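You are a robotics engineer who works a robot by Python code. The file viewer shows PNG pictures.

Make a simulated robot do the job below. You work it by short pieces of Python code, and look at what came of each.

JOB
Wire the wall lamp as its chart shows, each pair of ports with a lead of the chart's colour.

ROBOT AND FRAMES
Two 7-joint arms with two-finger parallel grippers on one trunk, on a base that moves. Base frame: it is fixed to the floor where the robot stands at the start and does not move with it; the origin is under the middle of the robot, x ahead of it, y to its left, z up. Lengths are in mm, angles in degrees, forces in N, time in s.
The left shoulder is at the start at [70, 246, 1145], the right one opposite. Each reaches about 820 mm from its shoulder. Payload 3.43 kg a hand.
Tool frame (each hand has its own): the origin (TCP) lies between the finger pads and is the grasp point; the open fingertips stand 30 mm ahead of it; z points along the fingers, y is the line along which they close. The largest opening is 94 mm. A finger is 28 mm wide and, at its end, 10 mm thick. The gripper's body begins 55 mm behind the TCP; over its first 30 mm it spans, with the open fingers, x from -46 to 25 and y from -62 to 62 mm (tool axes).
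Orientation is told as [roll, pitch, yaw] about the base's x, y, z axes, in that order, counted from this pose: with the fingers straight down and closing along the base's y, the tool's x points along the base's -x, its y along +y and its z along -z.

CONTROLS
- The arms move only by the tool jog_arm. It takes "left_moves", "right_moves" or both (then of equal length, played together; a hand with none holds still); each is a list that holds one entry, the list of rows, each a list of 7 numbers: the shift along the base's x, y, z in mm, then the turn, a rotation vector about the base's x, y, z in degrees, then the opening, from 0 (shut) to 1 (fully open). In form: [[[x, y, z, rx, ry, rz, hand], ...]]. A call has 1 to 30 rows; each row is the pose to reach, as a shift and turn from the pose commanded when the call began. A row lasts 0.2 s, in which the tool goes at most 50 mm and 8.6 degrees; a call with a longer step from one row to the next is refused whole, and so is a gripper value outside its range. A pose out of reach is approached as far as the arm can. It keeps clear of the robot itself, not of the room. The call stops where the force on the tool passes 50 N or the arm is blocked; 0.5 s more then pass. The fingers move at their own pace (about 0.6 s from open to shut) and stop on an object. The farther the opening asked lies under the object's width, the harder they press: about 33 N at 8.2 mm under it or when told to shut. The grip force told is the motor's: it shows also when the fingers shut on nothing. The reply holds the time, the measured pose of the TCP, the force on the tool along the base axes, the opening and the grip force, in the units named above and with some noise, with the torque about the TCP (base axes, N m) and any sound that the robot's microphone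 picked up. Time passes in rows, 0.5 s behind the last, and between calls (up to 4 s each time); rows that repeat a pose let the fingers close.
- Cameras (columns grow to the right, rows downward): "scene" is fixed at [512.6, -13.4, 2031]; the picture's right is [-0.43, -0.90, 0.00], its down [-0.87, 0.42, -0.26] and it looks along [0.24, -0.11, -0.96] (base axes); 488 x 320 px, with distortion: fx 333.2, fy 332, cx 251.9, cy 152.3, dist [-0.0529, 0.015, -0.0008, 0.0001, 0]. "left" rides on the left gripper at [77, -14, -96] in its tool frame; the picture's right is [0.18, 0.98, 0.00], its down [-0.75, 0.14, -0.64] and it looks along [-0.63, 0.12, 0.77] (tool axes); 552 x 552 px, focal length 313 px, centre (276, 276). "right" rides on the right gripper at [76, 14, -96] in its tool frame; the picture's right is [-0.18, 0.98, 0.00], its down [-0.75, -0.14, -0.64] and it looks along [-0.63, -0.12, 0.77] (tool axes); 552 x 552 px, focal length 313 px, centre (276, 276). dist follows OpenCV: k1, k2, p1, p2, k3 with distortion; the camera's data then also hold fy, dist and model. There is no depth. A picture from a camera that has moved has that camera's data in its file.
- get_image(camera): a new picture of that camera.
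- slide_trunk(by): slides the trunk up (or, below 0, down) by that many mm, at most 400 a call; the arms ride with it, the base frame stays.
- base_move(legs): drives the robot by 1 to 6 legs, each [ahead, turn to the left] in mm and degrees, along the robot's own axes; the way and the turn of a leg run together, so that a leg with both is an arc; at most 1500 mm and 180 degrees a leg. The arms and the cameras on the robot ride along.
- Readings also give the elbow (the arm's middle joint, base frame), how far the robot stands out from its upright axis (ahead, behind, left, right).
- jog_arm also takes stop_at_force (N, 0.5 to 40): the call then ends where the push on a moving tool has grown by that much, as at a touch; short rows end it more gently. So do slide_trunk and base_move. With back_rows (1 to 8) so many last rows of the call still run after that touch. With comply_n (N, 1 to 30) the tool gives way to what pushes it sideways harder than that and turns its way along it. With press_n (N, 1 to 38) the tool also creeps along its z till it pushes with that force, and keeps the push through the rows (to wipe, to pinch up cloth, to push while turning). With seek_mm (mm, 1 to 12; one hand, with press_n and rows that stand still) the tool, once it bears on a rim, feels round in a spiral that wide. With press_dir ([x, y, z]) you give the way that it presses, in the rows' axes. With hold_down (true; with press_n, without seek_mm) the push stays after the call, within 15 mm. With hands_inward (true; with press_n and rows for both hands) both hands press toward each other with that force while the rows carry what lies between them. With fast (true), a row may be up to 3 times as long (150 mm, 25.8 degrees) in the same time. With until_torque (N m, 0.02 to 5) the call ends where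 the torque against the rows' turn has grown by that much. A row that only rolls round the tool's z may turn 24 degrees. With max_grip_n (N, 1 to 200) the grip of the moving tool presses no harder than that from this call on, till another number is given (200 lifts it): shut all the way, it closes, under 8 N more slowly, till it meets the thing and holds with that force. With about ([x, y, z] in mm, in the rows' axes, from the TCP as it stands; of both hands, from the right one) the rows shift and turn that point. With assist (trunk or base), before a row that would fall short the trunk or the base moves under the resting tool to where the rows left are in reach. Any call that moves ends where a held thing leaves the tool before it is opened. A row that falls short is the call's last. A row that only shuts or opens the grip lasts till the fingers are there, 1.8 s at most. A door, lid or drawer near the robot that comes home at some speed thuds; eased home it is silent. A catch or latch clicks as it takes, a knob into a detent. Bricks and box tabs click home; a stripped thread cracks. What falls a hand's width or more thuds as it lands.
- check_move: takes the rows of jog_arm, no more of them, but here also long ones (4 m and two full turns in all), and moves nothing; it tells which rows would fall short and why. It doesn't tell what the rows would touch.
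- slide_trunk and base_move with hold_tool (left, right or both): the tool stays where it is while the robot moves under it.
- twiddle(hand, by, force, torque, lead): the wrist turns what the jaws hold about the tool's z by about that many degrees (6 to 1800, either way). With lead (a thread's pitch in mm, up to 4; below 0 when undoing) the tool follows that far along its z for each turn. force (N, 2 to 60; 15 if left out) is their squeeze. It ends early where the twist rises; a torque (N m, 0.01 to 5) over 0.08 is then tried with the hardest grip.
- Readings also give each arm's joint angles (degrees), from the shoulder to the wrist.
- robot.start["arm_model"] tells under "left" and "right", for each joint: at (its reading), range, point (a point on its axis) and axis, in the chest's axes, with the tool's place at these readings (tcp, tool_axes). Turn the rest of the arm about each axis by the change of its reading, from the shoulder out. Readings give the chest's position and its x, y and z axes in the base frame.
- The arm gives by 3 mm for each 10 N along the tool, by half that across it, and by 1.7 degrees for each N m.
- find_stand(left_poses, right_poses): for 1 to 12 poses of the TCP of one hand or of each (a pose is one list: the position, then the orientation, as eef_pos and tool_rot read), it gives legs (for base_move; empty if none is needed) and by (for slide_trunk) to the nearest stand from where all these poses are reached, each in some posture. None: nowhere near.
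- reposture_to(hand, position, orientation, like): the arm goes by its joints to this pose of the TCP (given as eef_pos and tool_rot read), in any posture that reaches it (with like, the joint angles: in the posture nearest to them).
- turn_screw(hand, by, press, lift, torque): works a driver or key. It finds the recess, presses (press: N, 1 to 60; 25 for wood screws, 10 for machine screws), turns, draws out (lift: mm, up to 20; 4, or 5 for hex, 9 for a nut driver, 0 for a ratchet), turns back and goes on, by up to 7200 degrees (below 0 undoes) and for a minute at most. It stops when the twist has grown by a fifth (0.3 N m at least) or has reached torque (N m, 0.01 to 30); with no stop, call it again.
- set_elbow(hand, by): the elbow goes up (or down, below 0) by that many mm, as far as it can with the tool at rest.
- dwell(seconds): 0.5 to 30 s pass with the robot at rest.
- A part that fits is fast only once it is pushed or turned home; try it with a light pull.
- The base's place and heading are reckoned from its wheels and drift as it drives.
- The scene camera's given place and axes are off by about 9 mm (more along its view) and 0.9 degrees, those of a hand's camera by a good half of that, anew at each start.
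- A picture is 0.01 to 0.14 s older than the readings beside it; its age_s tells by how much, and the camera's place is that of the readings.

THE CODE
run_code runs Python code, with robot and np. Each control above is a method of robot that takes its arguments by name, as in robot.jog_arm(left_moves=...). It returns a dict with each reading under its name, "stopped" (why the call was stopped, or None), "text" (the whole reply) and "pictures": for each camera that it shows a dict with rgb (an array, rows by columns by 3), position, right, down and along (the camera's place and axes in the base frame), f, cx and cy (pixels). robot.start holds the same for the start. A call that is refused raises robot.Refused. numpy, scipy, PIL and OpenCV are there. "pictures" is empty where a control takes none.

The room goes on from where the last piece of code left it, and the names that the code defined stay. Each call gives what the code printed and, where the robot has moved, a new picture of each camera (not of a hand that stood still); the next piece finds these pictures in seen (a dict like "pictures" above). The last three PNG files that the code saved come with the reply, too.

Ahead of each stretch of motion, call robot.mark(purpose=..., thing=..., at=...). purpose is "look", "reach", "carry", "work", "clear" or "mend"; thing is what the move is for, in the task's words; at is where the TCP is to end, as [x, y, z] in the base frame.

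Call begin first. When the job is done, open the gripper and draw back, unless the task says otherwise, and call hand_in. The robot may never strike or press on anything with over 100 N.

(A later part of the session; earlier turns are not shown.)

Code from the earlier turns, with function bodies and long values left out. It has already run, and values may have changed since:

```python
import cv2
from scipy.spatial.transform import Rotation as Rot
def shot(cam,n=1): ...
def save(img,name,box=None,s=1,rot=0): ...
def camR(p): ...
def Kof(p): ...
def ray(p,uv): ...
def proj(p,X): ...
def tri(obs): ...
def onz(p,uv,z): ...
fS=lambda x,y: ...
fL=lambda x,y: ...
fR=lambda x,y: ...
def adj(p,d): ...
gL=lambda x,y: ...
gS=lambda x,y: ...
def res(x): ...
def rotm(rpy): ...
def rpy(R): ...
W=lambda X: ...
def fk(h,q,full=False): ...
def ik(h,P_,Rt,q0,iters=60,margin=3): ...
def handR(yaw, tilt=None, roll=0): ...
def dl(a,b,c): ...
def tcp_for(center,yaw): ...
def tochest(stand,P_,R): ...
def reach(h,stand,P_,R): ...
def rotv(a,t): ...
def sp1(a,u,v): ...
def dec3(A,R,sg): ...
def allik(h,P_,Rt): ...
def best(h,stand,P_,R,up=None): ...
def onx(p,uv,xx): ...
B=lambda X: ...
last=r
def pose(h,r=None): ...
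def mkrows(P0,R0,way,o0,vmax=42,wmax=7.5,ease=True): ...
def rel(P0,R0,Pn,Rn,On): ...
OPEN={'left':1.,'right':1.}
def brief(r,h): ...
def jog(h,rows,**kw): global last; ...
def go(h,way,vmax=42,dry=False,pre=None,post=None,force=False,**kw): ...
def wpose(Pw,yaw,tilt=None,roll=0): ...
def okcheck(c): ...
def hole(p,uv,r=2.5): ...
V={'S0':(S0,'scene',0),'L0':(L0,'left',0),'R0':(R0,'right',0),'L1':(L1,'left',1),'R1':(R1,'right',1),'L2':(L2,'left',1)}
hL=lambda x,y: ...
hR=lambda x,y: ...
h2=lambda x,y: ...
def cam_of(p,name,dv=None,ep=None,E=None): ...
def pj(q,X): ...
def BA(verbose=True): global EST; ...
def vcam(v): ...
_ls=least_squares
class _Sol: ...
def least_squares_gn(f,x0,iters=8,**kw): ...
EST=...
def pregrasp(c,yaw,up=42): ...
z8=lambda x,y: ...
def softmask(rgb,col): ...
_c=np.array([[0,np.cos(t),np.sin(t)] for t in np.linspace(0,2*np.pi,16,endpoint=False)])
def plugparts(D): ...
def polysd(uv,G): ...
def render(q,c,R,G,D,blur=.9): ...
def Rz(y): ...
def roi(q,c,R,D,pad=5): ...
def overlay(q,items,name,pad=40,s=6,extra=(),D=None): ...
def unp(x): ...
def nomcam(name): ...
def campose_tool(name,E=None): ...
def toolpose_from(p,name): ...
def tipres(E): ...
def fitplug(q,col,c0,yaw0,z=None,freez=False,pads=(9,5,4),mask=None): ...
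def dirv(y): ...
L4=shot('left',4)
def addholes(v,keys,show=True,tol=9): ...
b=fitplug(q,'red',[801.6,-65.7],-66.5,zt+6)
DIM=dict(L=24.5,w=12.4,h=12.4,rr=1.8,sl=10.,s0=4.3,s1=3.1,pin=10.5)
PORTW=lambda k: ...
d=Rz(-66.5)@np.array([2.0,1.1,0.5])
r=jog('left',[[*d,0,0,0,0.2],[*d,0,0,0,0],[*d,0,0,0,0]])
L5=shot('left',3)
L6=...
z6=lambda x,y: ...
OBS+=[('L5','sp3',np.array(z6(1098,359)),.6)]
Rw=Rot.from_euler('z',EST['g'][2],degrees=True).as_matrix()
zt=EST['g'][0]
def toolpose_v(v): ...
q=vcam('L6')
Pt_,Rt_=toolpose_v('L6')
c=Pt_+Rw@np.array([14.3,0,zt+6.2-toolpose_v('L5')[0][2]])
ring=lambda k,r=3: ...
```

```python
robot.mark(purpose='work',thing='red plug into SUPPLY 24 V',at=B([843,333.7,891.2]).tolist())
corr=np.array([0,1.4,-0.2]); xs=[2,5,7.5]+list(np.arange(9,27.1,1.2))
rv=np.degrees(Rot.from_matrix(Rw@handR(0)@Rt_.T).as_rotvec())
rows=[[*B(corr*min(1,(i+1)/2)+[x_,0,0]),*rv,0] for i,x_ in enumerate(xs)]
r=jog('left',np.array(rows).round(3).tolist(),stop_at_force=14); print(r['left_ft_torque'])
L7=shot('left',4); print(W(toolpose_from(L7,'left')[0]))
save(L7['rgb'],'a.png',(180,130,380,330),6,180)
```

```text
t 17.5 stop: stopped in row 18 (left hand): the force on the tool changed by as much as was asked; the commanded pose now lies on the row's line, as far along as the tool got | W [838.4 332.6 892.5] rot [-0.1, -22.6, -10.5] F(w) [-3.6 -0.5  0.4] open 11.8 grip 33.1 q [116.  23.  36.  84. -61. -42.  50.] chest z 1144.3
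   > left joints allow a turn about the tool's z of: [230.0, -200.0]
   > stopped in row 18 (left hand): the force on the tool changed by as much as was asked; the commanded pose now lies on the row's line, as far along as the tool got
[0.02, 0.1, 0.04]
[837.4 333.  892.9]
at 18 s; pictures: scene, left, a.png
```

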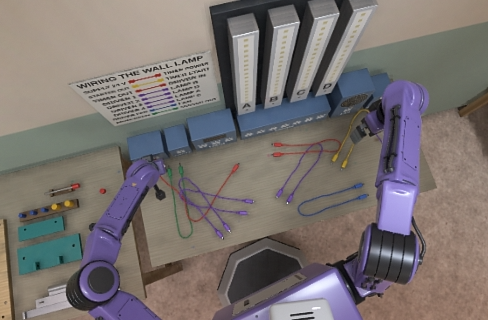

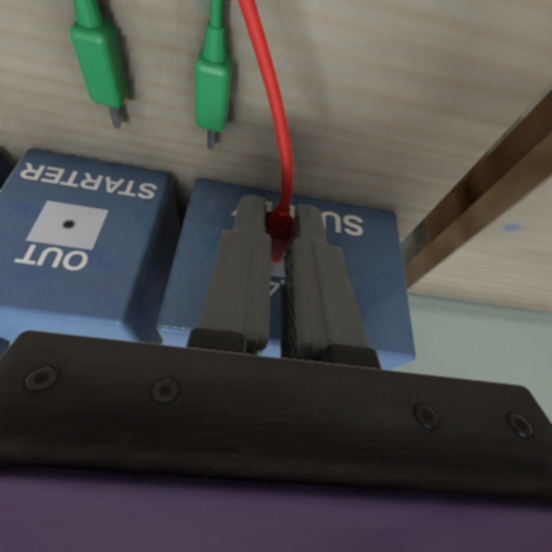

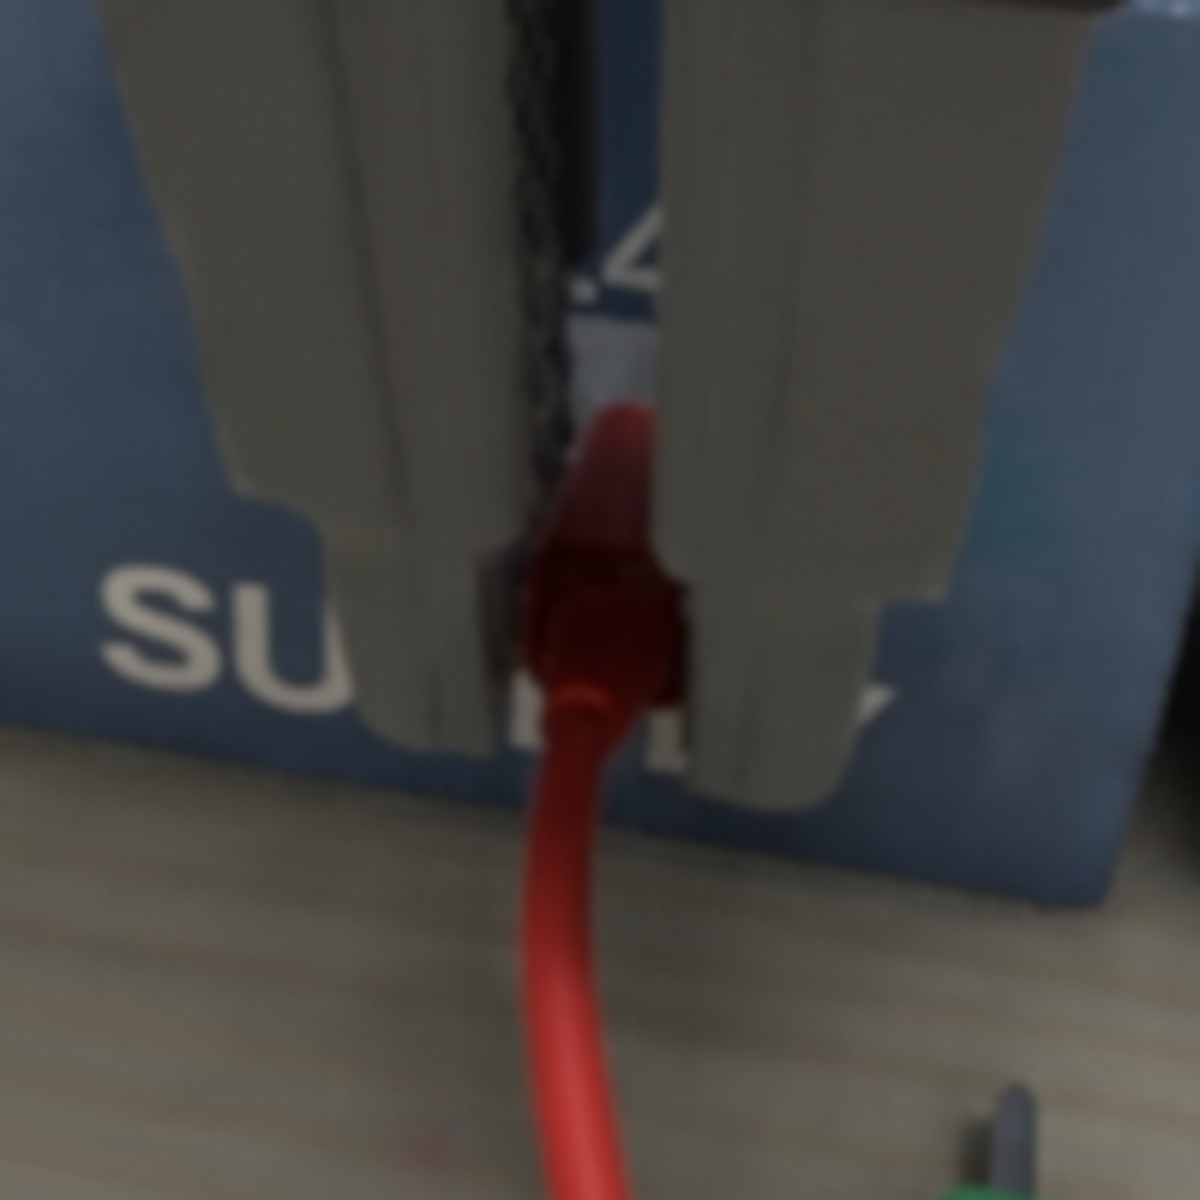

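```python
V['L7']=(L7,'left',1); OBS+=addholes('L7',['starter'])
BA(False); print(W(toolpose_v('L7')[0]),rpy(toolpose_v('L7')[1]))
q=vcam('L7')
for uv in [(47,200.5),(108.5,210),(93.5,250),(27,241),z6(620,318),z6(625,405)]: print(onx(q,uv,871.5)-PORTW('starter'),onx(q,uv,871.5)-PORTW('supply'))
o,v=ray(q,z6(625,405)); o=W(o);v=W(v); print('plug front top edge at port z+5.7:',o+v*(865.9+5.7-o[2])/v[2])
save(L7['rgb'],'a.png',(0,140,200,300),6,180)
```

```text
L7 starter pred [ 70.7 224.8] seen [ 68.3 223.9] diff [-2.4 -0.9]
[837.7 333.4 892.9] [ -0.1 -22.5 -10.4]
[  0.1 -13.9 -11.4] [   0.1 -109.1  -11.4]
[  0.1  14.5 -11.5] [  0.1 -80.7 -11.5]
[ 0.1 15.1 11.8] [  0.1 -80.1  11.8]
[  0.1 -13.1  12.1] [   0.1 -108.3   12.1]
[  0.1 100.1  12. ] [ 0.1  5.  12. ]
[ 0.1 99.1  3.9] [0.1 4.  3.9]
plug front top edge at port z+5.7: [868.5 337.  871.6]
at 18 s; pictures: a.png
```

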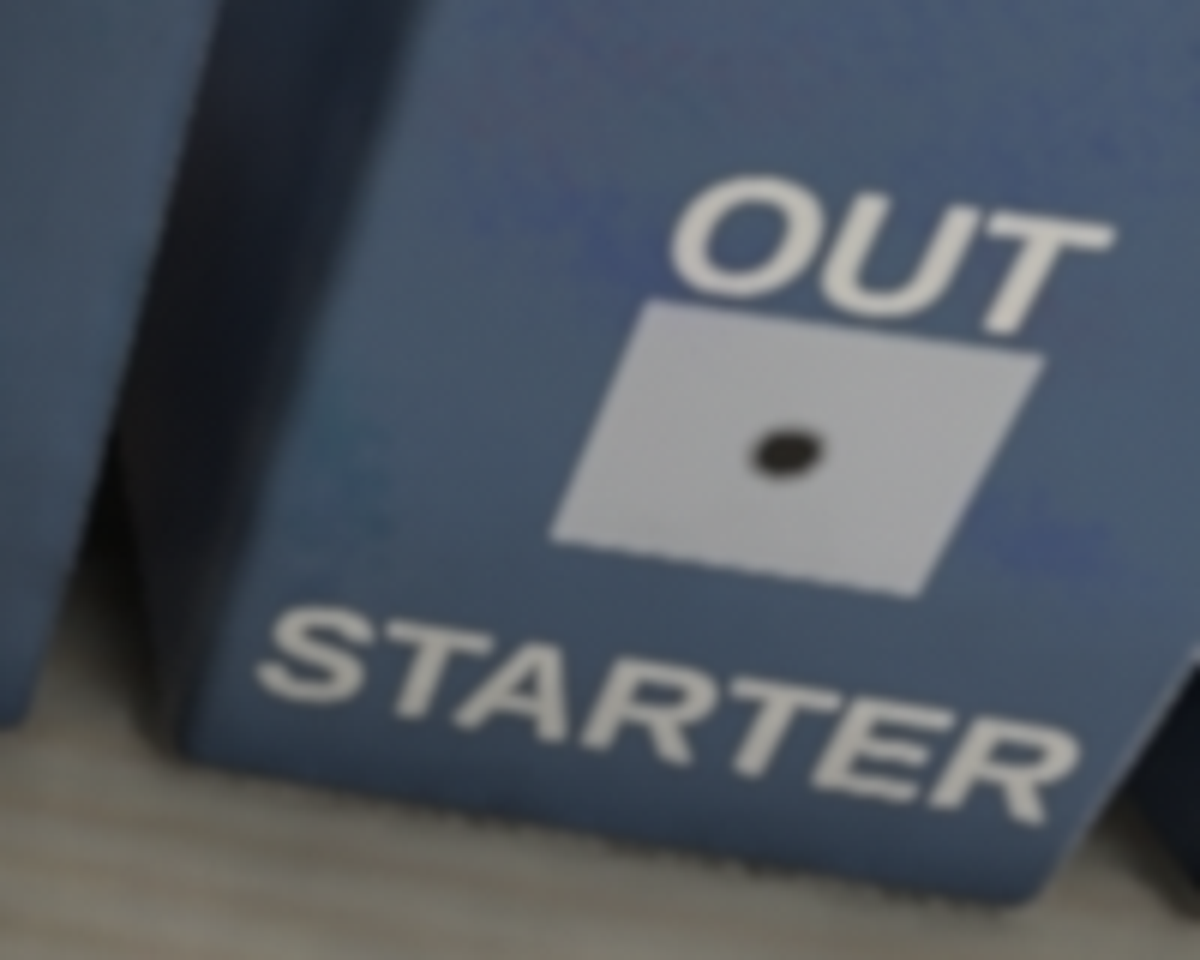

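```python
nrm=B([1,0,0])
r=jog('left',[[0,0,0,0,0,0,0]]*5,press_n=20,press_dir=nrm.tolist()); print(r['left_ft_torque'])
L8=shot('left',4); print(W(toolpose_from(L8,'left')[0]))
save(L8['rgb'],'a.png',(180,130,380,330),6,180)
V['L8']=(L8,'left',1); OBS+=addholes('L8',['starter'])
BA(False); print(W(toolpose_v('L8')[0]),rpy(toolpose_v('L8')[1]))
```

```text
t 19.1 stop: None | W [842.2 331.6 893. ] rot [0.3, -22.2, -10.7] F(w) [-13.9  -0.5  -1. ] open 11.8 grip 32.5 q [116.  22.  36.  82. -59. -43.  49.] chest z 1143.3
   > left joints allow a turn about the tool's z of: [230.0, -200.0]
   > heard: snap
[0.04, 0.37, -0.01]
[841.7 332.8 892.5]
   L8 starter pred [ 64.9 221.1] seen [ 65.1 221.6] diff [0.2 0.5]
[841.6 332.7 892.4] [  0.4 -22.2 -10.6]
at 19 s; pictures: scene, left, a.png
```

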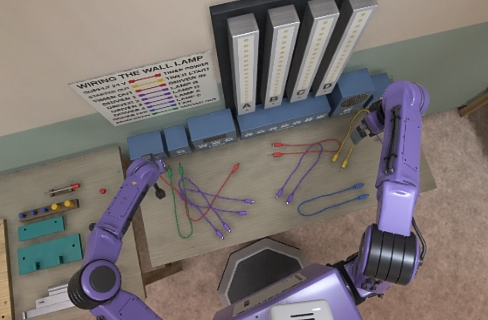

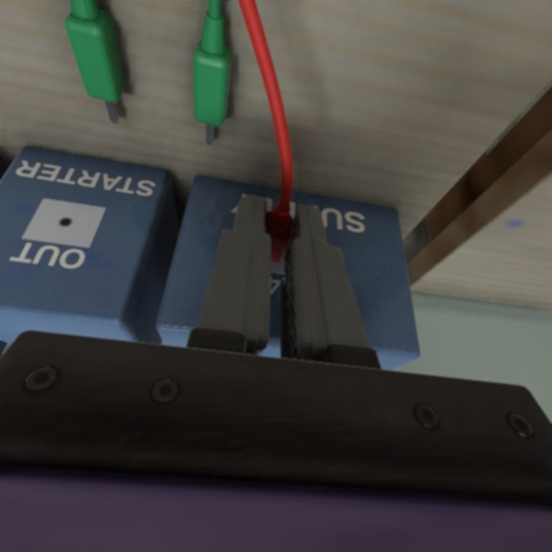

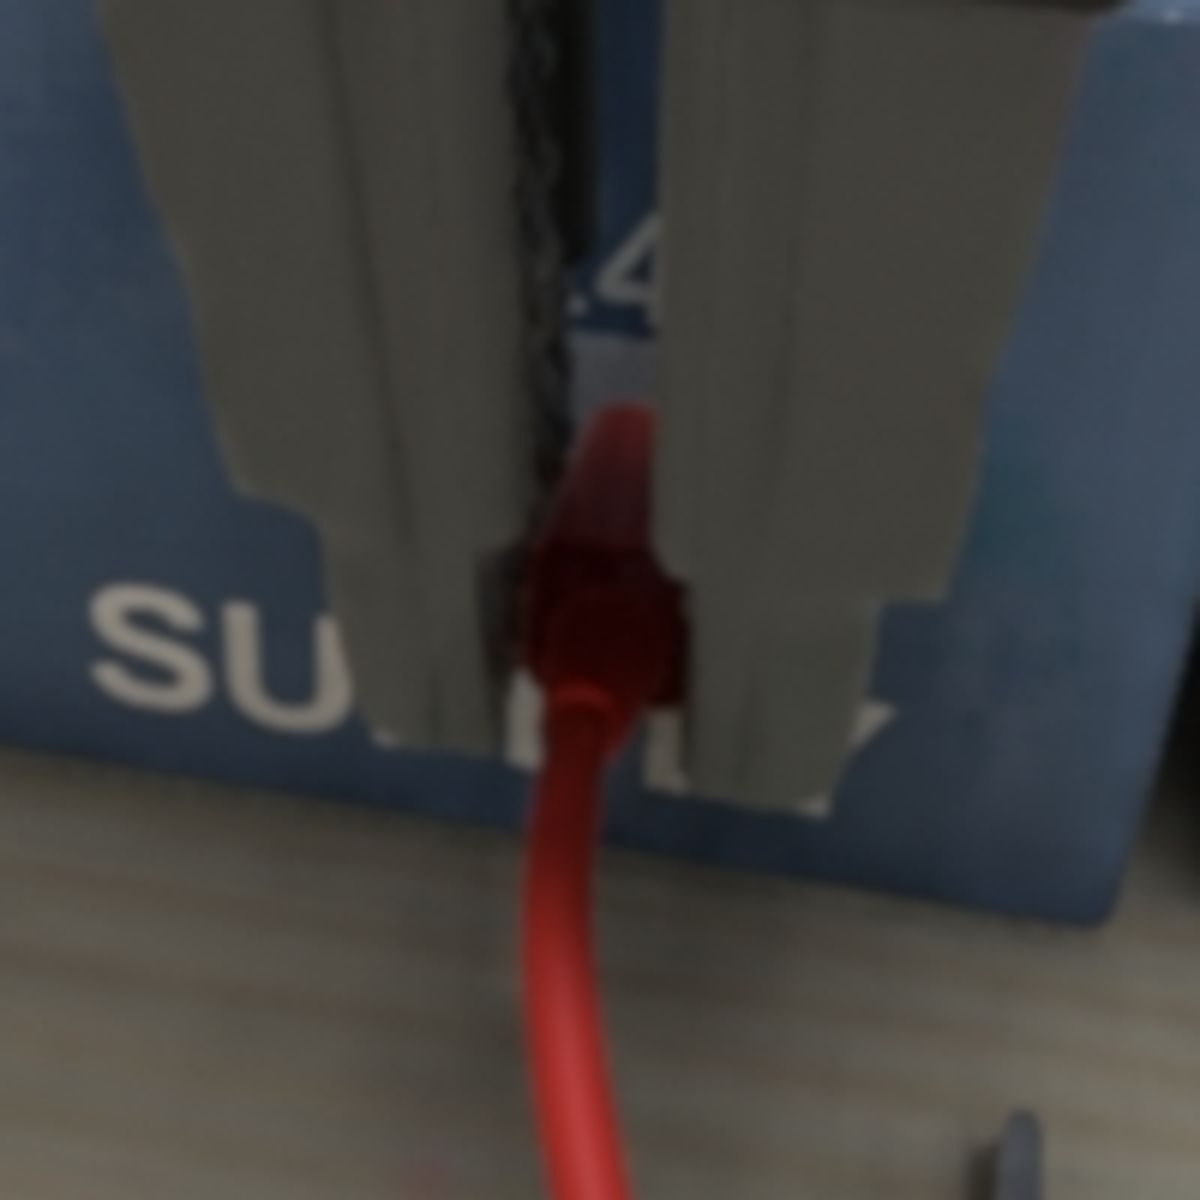

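```python
rows=[[*B([-0.7*i,0,0]),0,0,0,0] for i in range(1,9)]
r=jog('left',np.array(rows).round(3).tolist(),stop_at_force=4); print(r['left_ft_torque'])
L9=shot('left',2); print(W(toolpose_from(L9,'left')[0])); print(hole(L9,(66,222),8),hole(L8,(66,222),8),hole(L7,(68,223),8))
```

```text
t 21.1 stop: None | W [842.1 331.5 892.6] rot [0.4, -22.8, -10.6] F(w) [-2.7  0.2 -3.6] open 11.8 grip 33.1 q [116.  22.  36.  83. -61. -42.  50.] chest z 1144.1
   > left joints allow a turn about the tool's z of: [230.0, -200.0]
[0.06, 0.15, 0.04]
[842.1 332.  892.1]
[ 64.8 221.4] [ 65.1 221.6] [ 68.3 223.9]
at 21 s; pictures: scene
```

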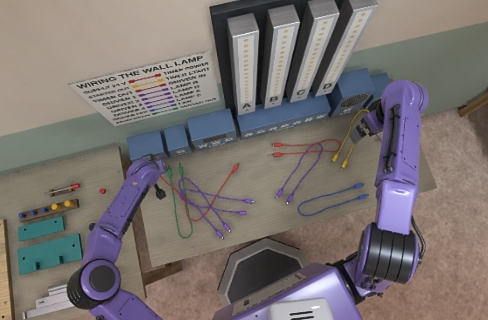

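```python
rows=[[*B([-0.9*i,0,0.3*min(i,3)]),0,0,0,0] for i in range(1,5)]
r=jog('left',np.array(rows).round(3).tolist(),stop_at_force=5); print(r['left_ft_torque'])
L9=shot('left',2); print(W(toolpose_from(L9,'left')[0])); print(hole(L9,(66,222),8))
S1=shot('scene',4); save(S1['rgb'],'a.png',(130,130,300,260),8)
```

```text
t 22.4 stop: stopped in row 4 (left hand): the force on the tool changed by as much as was asked; the commanded pose now lies on the row's line, as far along as the tool got | W [842.  331.6 892.5] rot [0.1, -23.1, -10.7] F(w) [ 1.5 -1.7 -4.6] open 11.8 grip 33.0 q [117.  22.  35.  84. -61. -41.  50.] chest z 1144.7
   > left joints allow a turn about the tool's z of: [230.0, -200.0]
   > stopped in row 4 (left hand): the force on the tool changed by as much as was asked; the commanded pose now lies on the row's line, as far along as the tool got
[-0.02, 0.09, -0.06]
[842.2 333.3 892. ]
[ 65.1 221.4]
at 22 s; pictures: scene, a.png
```

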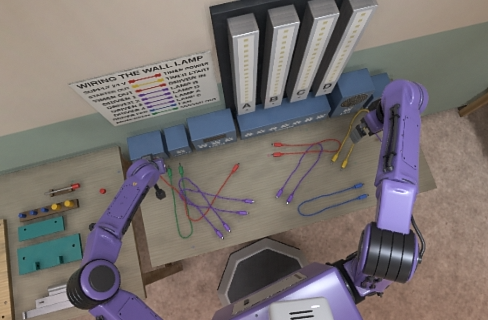

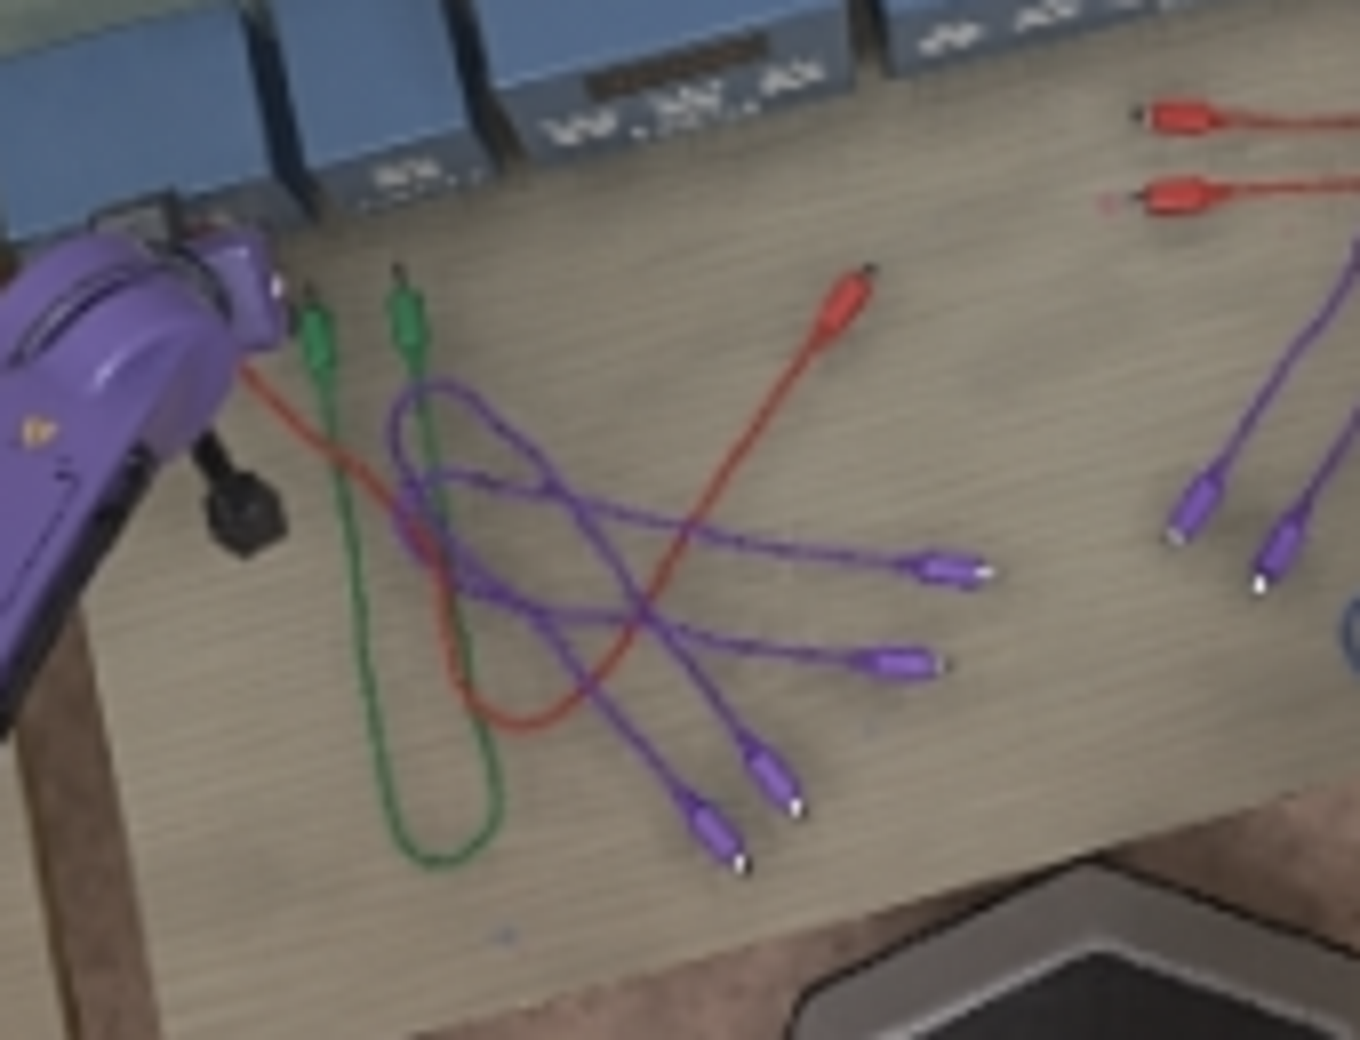

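```python
ZAX=826.6; ZG={'left':853.0,'right':853.0}; AHEAD=16.5
def pregrasp(c,yaw,up=38,h='right'):
    # c: plug centre, base frame; yaw: base frame
    P_=np.array([c[0],c[1],0])-AHEAD*dirv(yaw)+[0,0,ZG[h]+up]; return P_,handR(yaw)
OP=0.26
def leave(h,back=22,up=32):
    P0,R0=pose(h); return (P0+B([-back,0,up]),R0,OP)
Pp,Rp=pregrasp([772.5,-79.3],-57.5,h='left')
robot.mark(purpose='clear',thing='red plug in SUPPLY 24 V',at=leave('left')[0].tolist())
P0,R0=pose('left')
robot.mark(purpose='reach',thing='red lead, second plug',at=Pp.tolist())
r=go('left',[leave('left'),(*wpose([785,190,930],-22),OP),(Pp,Rp,OP)],pre=[0.23])
L10=shot('left',4)
q=cam_of(L10,'left'); b=fitplug(q,'red',[772.5,-79.3],-57.5,ZAX); print(b)
overlay(q,[(b[0],Rz(b[1]))],'a.png',25,9)
save(L10['rgb'],'b.png',(0,0,552,380),2.6,180)
```

```text
rows 11 check: every row is in reach
  t 26.3 stop: None | W [760.7  74.8 892. ] rot [0.2, -23.2, -57.3] F(w) [ 0.5  1.1 -0.8] open 25.0 grip 0.1 q [112.   7.  52.  91. -62. -41.  28.] chest z 1143.0
   > left joints allow a turn about the tool's z of: [210.0, -200.0]
(array([772.3, -80.6, 826.6]), np.float64(-60.64319640578602), np.float64(0.17187881147635095))
at 26 s; pictures: scene, left, a.png, b.png
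```

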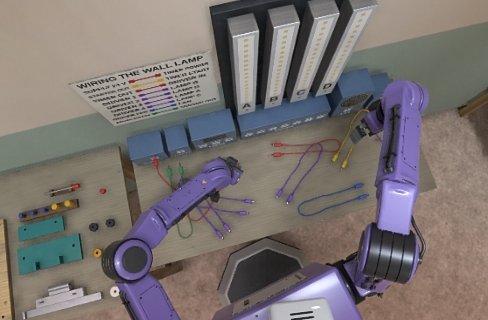

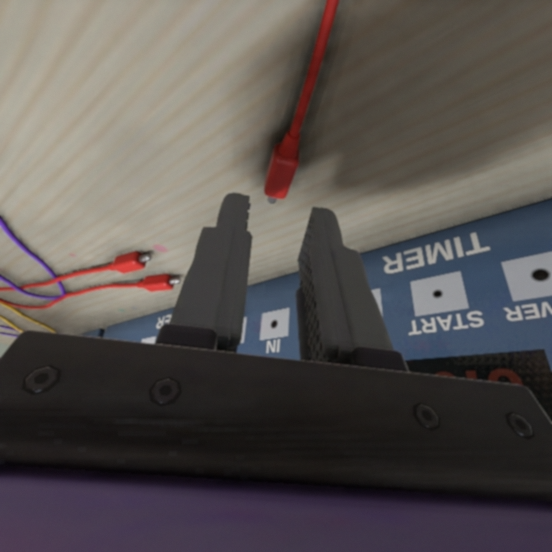

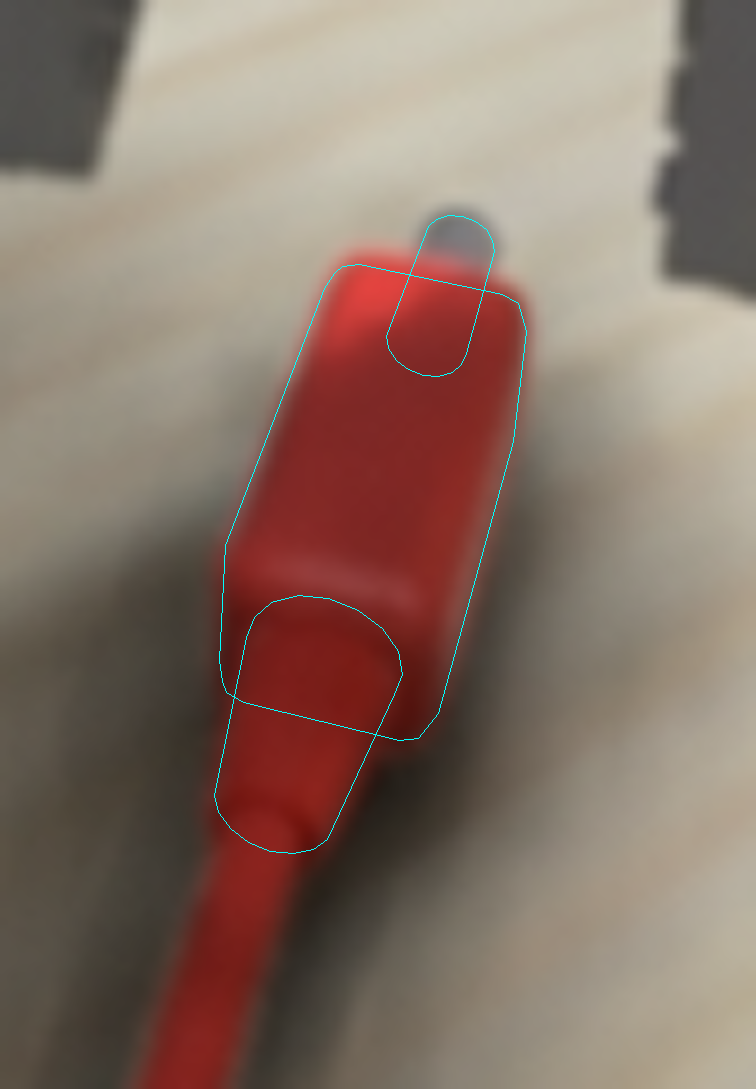

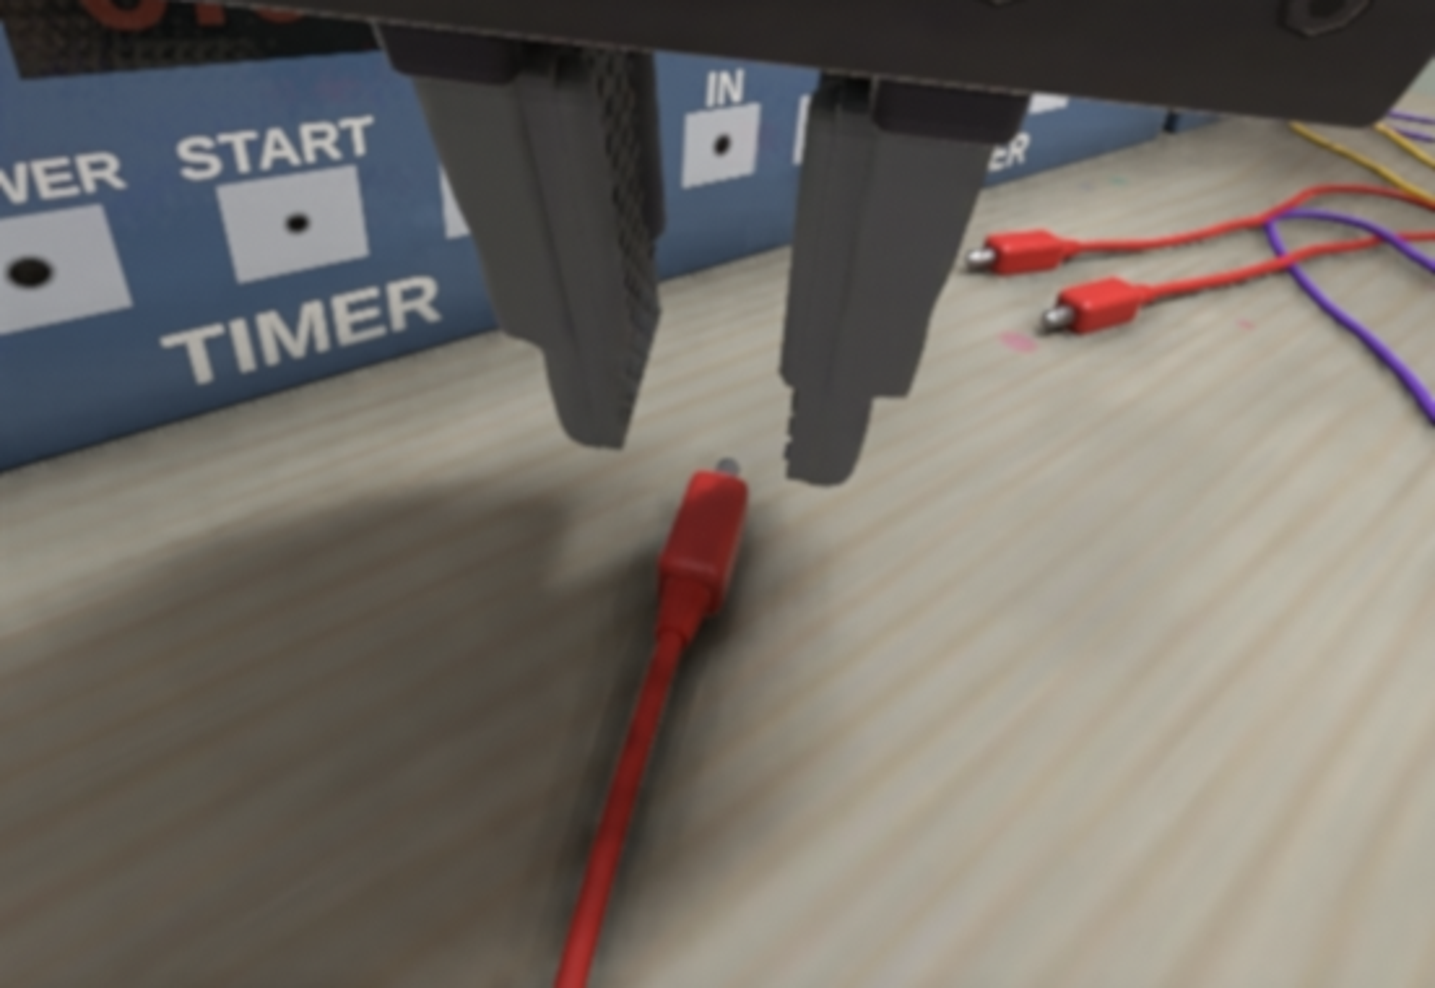

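```python
V['L10']=(L10,'left',1); OBS+=addholes('L10',['tstart','din'])
BA(False); Rw=Rot.from_euler('z',EST['g'][2],degrees=True).as_matrix()
# refit the plug's size at the known height
sets=[('L3',[802.,-66.9,-66.6]),('L3',[772.5,-79.3,-57.5]),('L10',[772.3,-80.6,-60.6])]
xx=np.r_[np.concatenate([s[1] for s in sets]),26,12.5,10,4.4,3.1]
def unp(x):
    D=dict(DIM,L=x[9],w=x[10],h=x[10],sl=10.,s0=x[12],s1=x[13]); return D,[(np.r_[x[3*i:3*i+2],ZAX],Rz(x[3*i+2])) for i in range(3)]
QS={v:vcam(v) for v in('L3','L10')}; MS={v:softmask(V[v][0]['rgb'],'red') for v in QS}
for it in range(2):
    D,it_=unp(xx); Gs=[roi(QS[s[0]],*it_[i],D,4) for i,s in enumerate(sets)]
    def f(x):
        D,it_=unp(x); return np.concatenate([render(QS[s[0]],*it_[i],Gs[i],D)[0]-MS[s[0]][Gs[i][:,1],Gs[i][:,0]] for i,s in enumerate(sets)]+[[x[11]-10]])
    xx=_ls(f,xx,max_nfev=15).x
D,it_=unp(xx); print(xx,{k:round(float(v),1) for k,v in D.items()})
print('first plug: shoulder ahead of TCP by picture',(it_[0][0]-toolpose_v('L5')[0])@dirv(-66.6)+D['L']/2,'(29.5 by insertion)')
overlay(QS['L10'],it_[2:],'a.png',25,9,D=D); print(toolpose_v('L10')[0],pose('left')[0],EST['g'])
```

```text
L10 tstart pred [440.3 292.3] seen [437.  293.5] diff [-3.3  1.2]
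   L10 din pred [275.3 322.8] seen [273.7 323.7] diff [-1.6  0.9]
[802.5 -68.2 -66.5 772.5 -80.8 -57.8 772.1 -78.9 -60.2  27.2  12.4  10.    5.2   3.4] {'L': 27.2, 'w': 12.4, 'h': 12.4, 'rr': 1.8, 'sl': 10.0, 's0': 5.2, 's1': 3.4, 'pin': 10.5}
first plug: shoulder ahead of TCP by picture 28.853745391538993 (29.5 by insertion)
[762.6 -65.6 892.6] [761.7 -64.3 892. ] [ 821.5  865.9  -10.4  871.6 1010.9  909.5]
at 26 s; pictures: a.png
```

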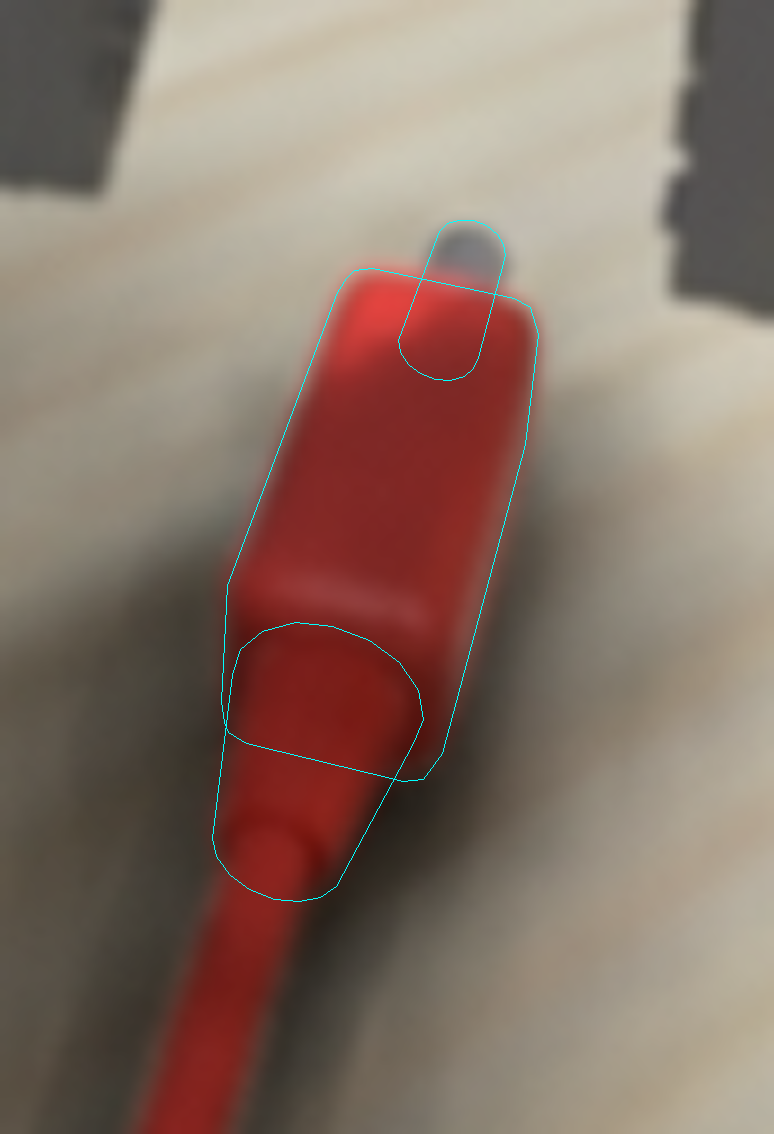

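```python
DIM=dict(L=27.,w=12.4,h=12.4,rr=1.8,sl=9.,s0=5.,s1=3.4,pin=10.); AHEAD=15.3
NV=[0]; CUR={}; HELD={}; PORTUSED={'supply':'red'}
def view(h,keys=(),n=3,ba=True):
    """picture from where the hand stands; free holes in it refine the hand's pose"""
    global Rw
    NV[0]+=1; v='v%d'%NV[0]; p=shot(h,n); P1,R1_=toolpose_from(p,h); P2,R2_=pose(h)
    p['position']=np.array(p['position'])+0.4*(P2-P1)
    V[v]=(p,h,1); got=addholes(v,keys); q=cam_of(p,h)
    got=[g for g in got if np.linalg.norm(g[2]-pj(q,EST['X'][g[1]])[0])<8]
    if got and ba: OBS.extend(got); BA(False); Rw=Rot.from_euler('z',EST['g'][2],degrees=True).as_matrix()
    else: EST['v'][v]=np.zeros(6)
    CUR[h]=v; Pv,Rv=toolpose_v(v); print('  view',v,'TCP W',W(Pv),'rpy',rpy(Rv),'corr',EST['v'][v][:3]); return v
def grasp(h,c,yaw,thing,tilt=None,roll=0,ahead=None):
    ahead=AHEAD if ahead is None else ahead
    Pv,Rv=toolpose_v(CUR[h]); Pt=np.array([c[0],c[1],ZG[h]])-ahead*dirv(yaw); Rg=handR(yaw,tilt,roll)
    d=Pt-Pv; rv=np.degrees(Rot.from_matrix(Rg@Rv.T).as_rotvec()); print('  descend',d,rv); o=OPEN[h]
    k=max(2,int(np.ceil(np.linalg.norm(rv)/7)),int(np.ceil(np.linalg.norm(d[:2])/8)))
    fz=list(np.linspace(0,.6,k+1)[1:])+[.85,.97,1]
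    rows=[[*(d[:2]*min(1,(i+1)/k)),d[2]*f,*(rv*min(1,(i+1)/k)),o] for i,f in enumerate(fz)]+[[*d,*rv,o],[*d,*rv,0]]
    robot.mark(purpose='reach',thing=thing,at=Pt.tolist())
    r=jog(h,np.array(rows).round(3).tolist())
    z=(0.4*pose(h)[0][2]+0.6*toolpose_from(shot(h),h)[0][2])
    HELD[h]=dict(up=(0.65*Pt[2]+0.35*z)-ZAX+DZ[h],ahead=ahead+13.5,thing=thing); print('  held',HELD[h],'z read',round(z,1))
    return 10<r[h+'_opening']<13.5 and not r['stopped']
DZ={'left':0.,'right':0.}
def preins(h,port,gap=22): return wpose(PORTW(port)+[-gap-HELD[h]['ahead'],0,HELD[h]['up']],0)
def carry(h,port,via=(),lift=40,vmax=35,**kw):
    P0,R0=pose(h); tgt=preins(h,port); robot.mark(purpose='carry',thing=HELD[h]['thing']+' to '+NAME[port],at=tgt[0].tolist())
    return go(h,[(P0+[0,0,lift]+R0[:,2]*[-12,-12,0],R0,0)]+[(*wpose(p_,y_),0) for p_,y_ in via]+[(*tgt,0)],vmax=vmax,**kw)
NAME=dict(supply='SUPPLY 24 V',starter='STARTER OUT',tpower='TIMER POWER',tstart='TIMER START',tout='TIMER OUT',din='DRIVER IN',d1='DRIVER 1',d2='DRIVER 2',d3='DRIVER 3',d4='DRIVER 4',dfan='DRIVER FAN',dsense='DRIVER SENSOR',fan='FAN',sensor='SENSOR OUT',A='LAMP A',B='LAMP B',C='LAMP C',D='LAMP D')
def showport(h,port,name='a.png',others=()):
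    v=CUR[h]; q=vcam(v); Pv,Rv=toolpose_v(v); Rp=Rv@handR(0).T
    c=Pv+Rp@np.array([HELD[h]['ahead']-13.5,0,-HELD[h]['up']])
    overlay(q,[(c,Rp)],name,28,8,extra=[EST['X'][k]+(_c[::2]*3)@Rw.T for k in (port,*others)])
    print('  port - plug shoulder (W):',W(EST['X'][port]-(c+Rp[:,0]*13.5)))
b=fitplug(vcam('L10'),'red',[772.1,-78.9],-60.2,ZAX); print(b); CUR['left']='L10'
if grasp('left',b[0],b[1],'red lead'):
    carry('left','tpower',via=[([785,125,900],-18)])
    view('left',['starter','tstart','tout']); showport('left','tpower')
```

```text
(array([772.1, -78.8, 826.6]), np.float64(-60.19110092216337), np.float64(0.07804779870741475))
  descend [  1.9   0.  -39.6] [-0.   0.1 -3. ]
  t 28.1 stop: None | W [763.5  74.4 853.7] rot [0.1, -23.0, -60.4] F(w) [-0.4  0.3 -0.3] open 11.8 grip 33.3 q [107.   6.  51.  88. -65. -38.  24.] chest z 1142.4
   > left joints allow a turn about the tool's z of: [200.0, -210.0]
  held {'up': np.float64(26.707886905819464), 'ahead': 28.8, 'thing': 'red lead'} z read 853.9
  rows 9 check: every row is in reach
  t 30.5 stop: None | W [823.6 157.3 891.8] rot [-0.3, -22.8, -10.5] F(w) [ 0.4 -0.3  0.1] open 11.8 grip 32.9 q [119.  -2.  37.  83. -58. -41.  71.] chest z 1142.7
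   > left joints allow a turn about the tool's z of: [250.0, -120.0]
   v1 starter pred [403.4 290.1] seen [402.1 290.9] diff [-1.3  0.8]
   v1 tstart pred [172.2 255.7] seen [171.5 256.7] diff [-0.7  1. ]
   v1 tout pred [ 75.5 241.5] seen [ 75.6 242.5] diff [0.1 1. ]
  view v1 TCP W [823.1 157.4 891.2] rpy [ -0.3 -22.8 -10.3] corr [-0.4  0.3 -0.2]
  port - plug shoulder (W): [20.  -1.1  1.5]
at 30 s; pictures: scene, left, a.png
```

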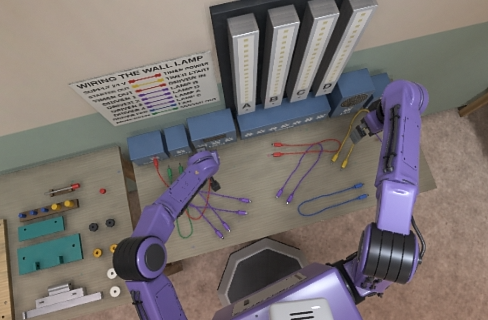

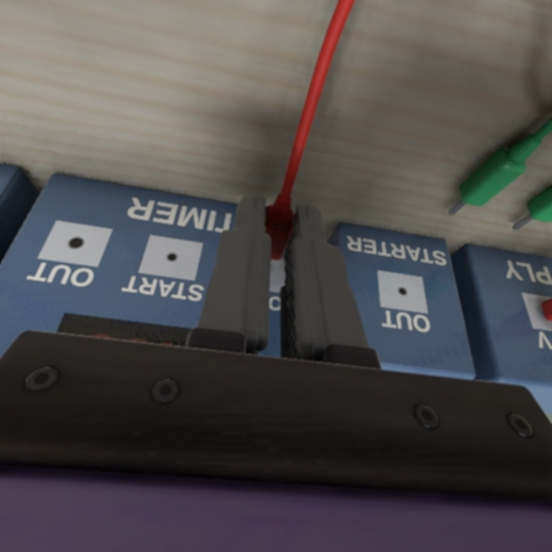

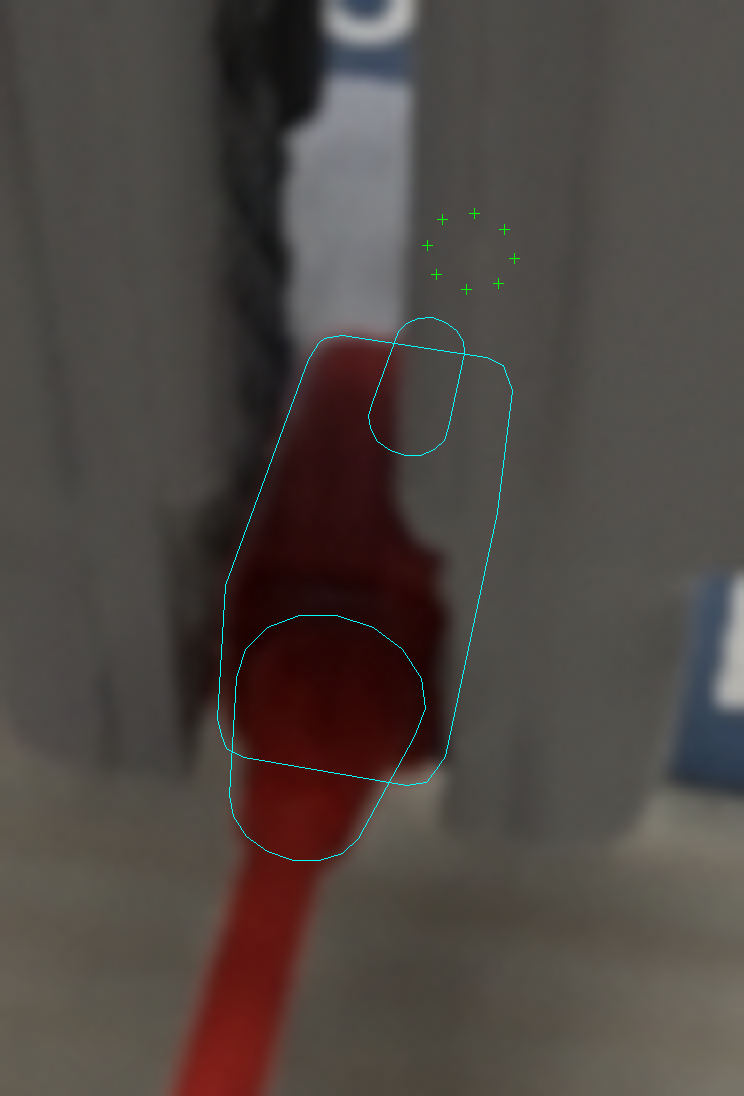

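```python
BIAS={'left':np.array([0,-0.4,0.]),'right':np.zeros(3)}; LOG=[]
def tcpW(h):
    return W(0.4*pose(h)[0]+0.6*toolpose_from(shot(h),h)[0])
def slidein(h,port,extra=(0,0,0)):
    Pv,Rv=toolpose_v(CUR[h]); home=PORTW(port)+[-HELD[h]['ahead'],0,HELD[h]['up']]+BIAS[h]+extra; d=home-W(Pv); HELD[h]['home']=home
    rv=np.degrees(Rot.from_matrix(Rw@handR(0,HELD[h].get('tilt'))@Rv.T).as_rotvec()); g=d[0]
    xs=list(np.linspace(0,max(g-14.5,1),3)[1:])+list(np.linspace(max(g-14.5,1),g-2.5,8)[1:])
    rows=[[*B([x_,*(d[1:]*min(1,(i+1)/2))]),*(rv*min(1,(i+1)/2)),0] for i,x_ in enumerate(xs)]
    robot.mark(purpose='work',thing=HELD[h]['thing']+' into '+NAME[port],at=B(home).tolist())
    r=jog(h,np.array(rows).round(3).tolist(),stop_at_force=9); e=tcpW(h)-home; print('  from home',e); return e[0]>-7.3
def presshome(h,port,n=22,rows=4):
    r=jog(h,[[0,0,0,0,0,0,0]]*rows,press_n=n,press_dir=B([1,0,0]).tolist()); p=tcpW(h); print('  from home',p-HELD[h]['home']); HELD[h]['in']=p
    return 'snap' in r['text'] or 'click' in r['text']
def pull(h,port):
    F=W(last[h+'_contact_force']); un=max(0,-F[0])*0.5; a=shot(h,2)
    k=max(1,int(np.ceil(un/2.6))); xs=list(np.linspace(0,un,k+1)[1:])+[un+0.9*i for i in range(1,5)]
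    rows=[[*B([-x_,0,0]),0,0,0,0] for x_ in xs]
    r=jog(h,np.array(rows).round(3).tolist(),stop_at_force=5); p=tcpW(h); e=p-HELD[h]['in']; F=W(r[h+'_contact_force']); print('  after pull: moved',e,'F',F)
    ok=e[0]>-2.0 and (F[0]>1.5 or r['stopped'] is not None)
    LOG.append((h,port,(p+HELD[h]['in'])/2-HELD[h]['home'],F))
    if ok: PORTUSED[port]=HELD[h]['thing']
    return ok
def insert(h,port,**kw):
    if not slidein(h,port,**kw): print('NOT IN THE HOLE'); return False
    sn='snap' in last['text']
    if not (presshome(h,port) or sn): print('NO SNAP'); return False
    ok=pull(h,port); print('HOLDS' if ok else 'PULL UNCLEAR'); return ok
insert('left','tpower')
save(shot('left',2)['rgb'],'a.png',(180,130,380,330),5,180)
```

```text
t 32.6 stop: None | W [836.4 156.6 892.6] rot [0.2, -22.6, -10.4] F(w) [-3.7 -0.8 -3.4] open 11.8 grip 33.0 q [116.  -2.  39.  78. -56. -44.  69.] chest z 1144.6
   > left joints allow a turn about the tool's z of: [250.0, -130.0]
  from home [-6.6 -0.4 -0.6]
  t 33.8 stop: None | W [842.8 154.6 891.6] rot [0.2, -22.4, -10.4] F(w) [-8.6  2.4 -0.4] open 11.8 grip 33.2 q [115.  -2.  39.  76. -55. -45.  67.] chest z 1144.3
   > left joints allow a turn about the tool's z of: [250.0, -130.0]
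   > heard: snap
  from home [-0.9 -0.5  0.1]
  t 35.4 stop: stopped in row 6 (left hand): the force on the tool changed by as much as was asked; the commanded pose now lies on the row's line, as far along as the tool got | W [842.5 154.7 891.2] rot [0.1, -23.1, -10.6] F(w) [ 1.4 -0.2 -2.1] open 11.8 grip 33.0 q [116.  -2.  38.  77. -56. -44.  68.] chest z 1144.2
   > left joints allow a turn about the tool's z of: [250.0, -130.0]
   > stopped in row 6 (left hand): the force on the tool changed by as much as was asked; the commanded pose now lies on the row's line, as far along as the tool got
  after pull: moved [ 0.4  0.4 -0.8] F [ 1.4 -0.2 -2.1]
HOLDS
at 35 s; pictures: scene, left, a.png
```

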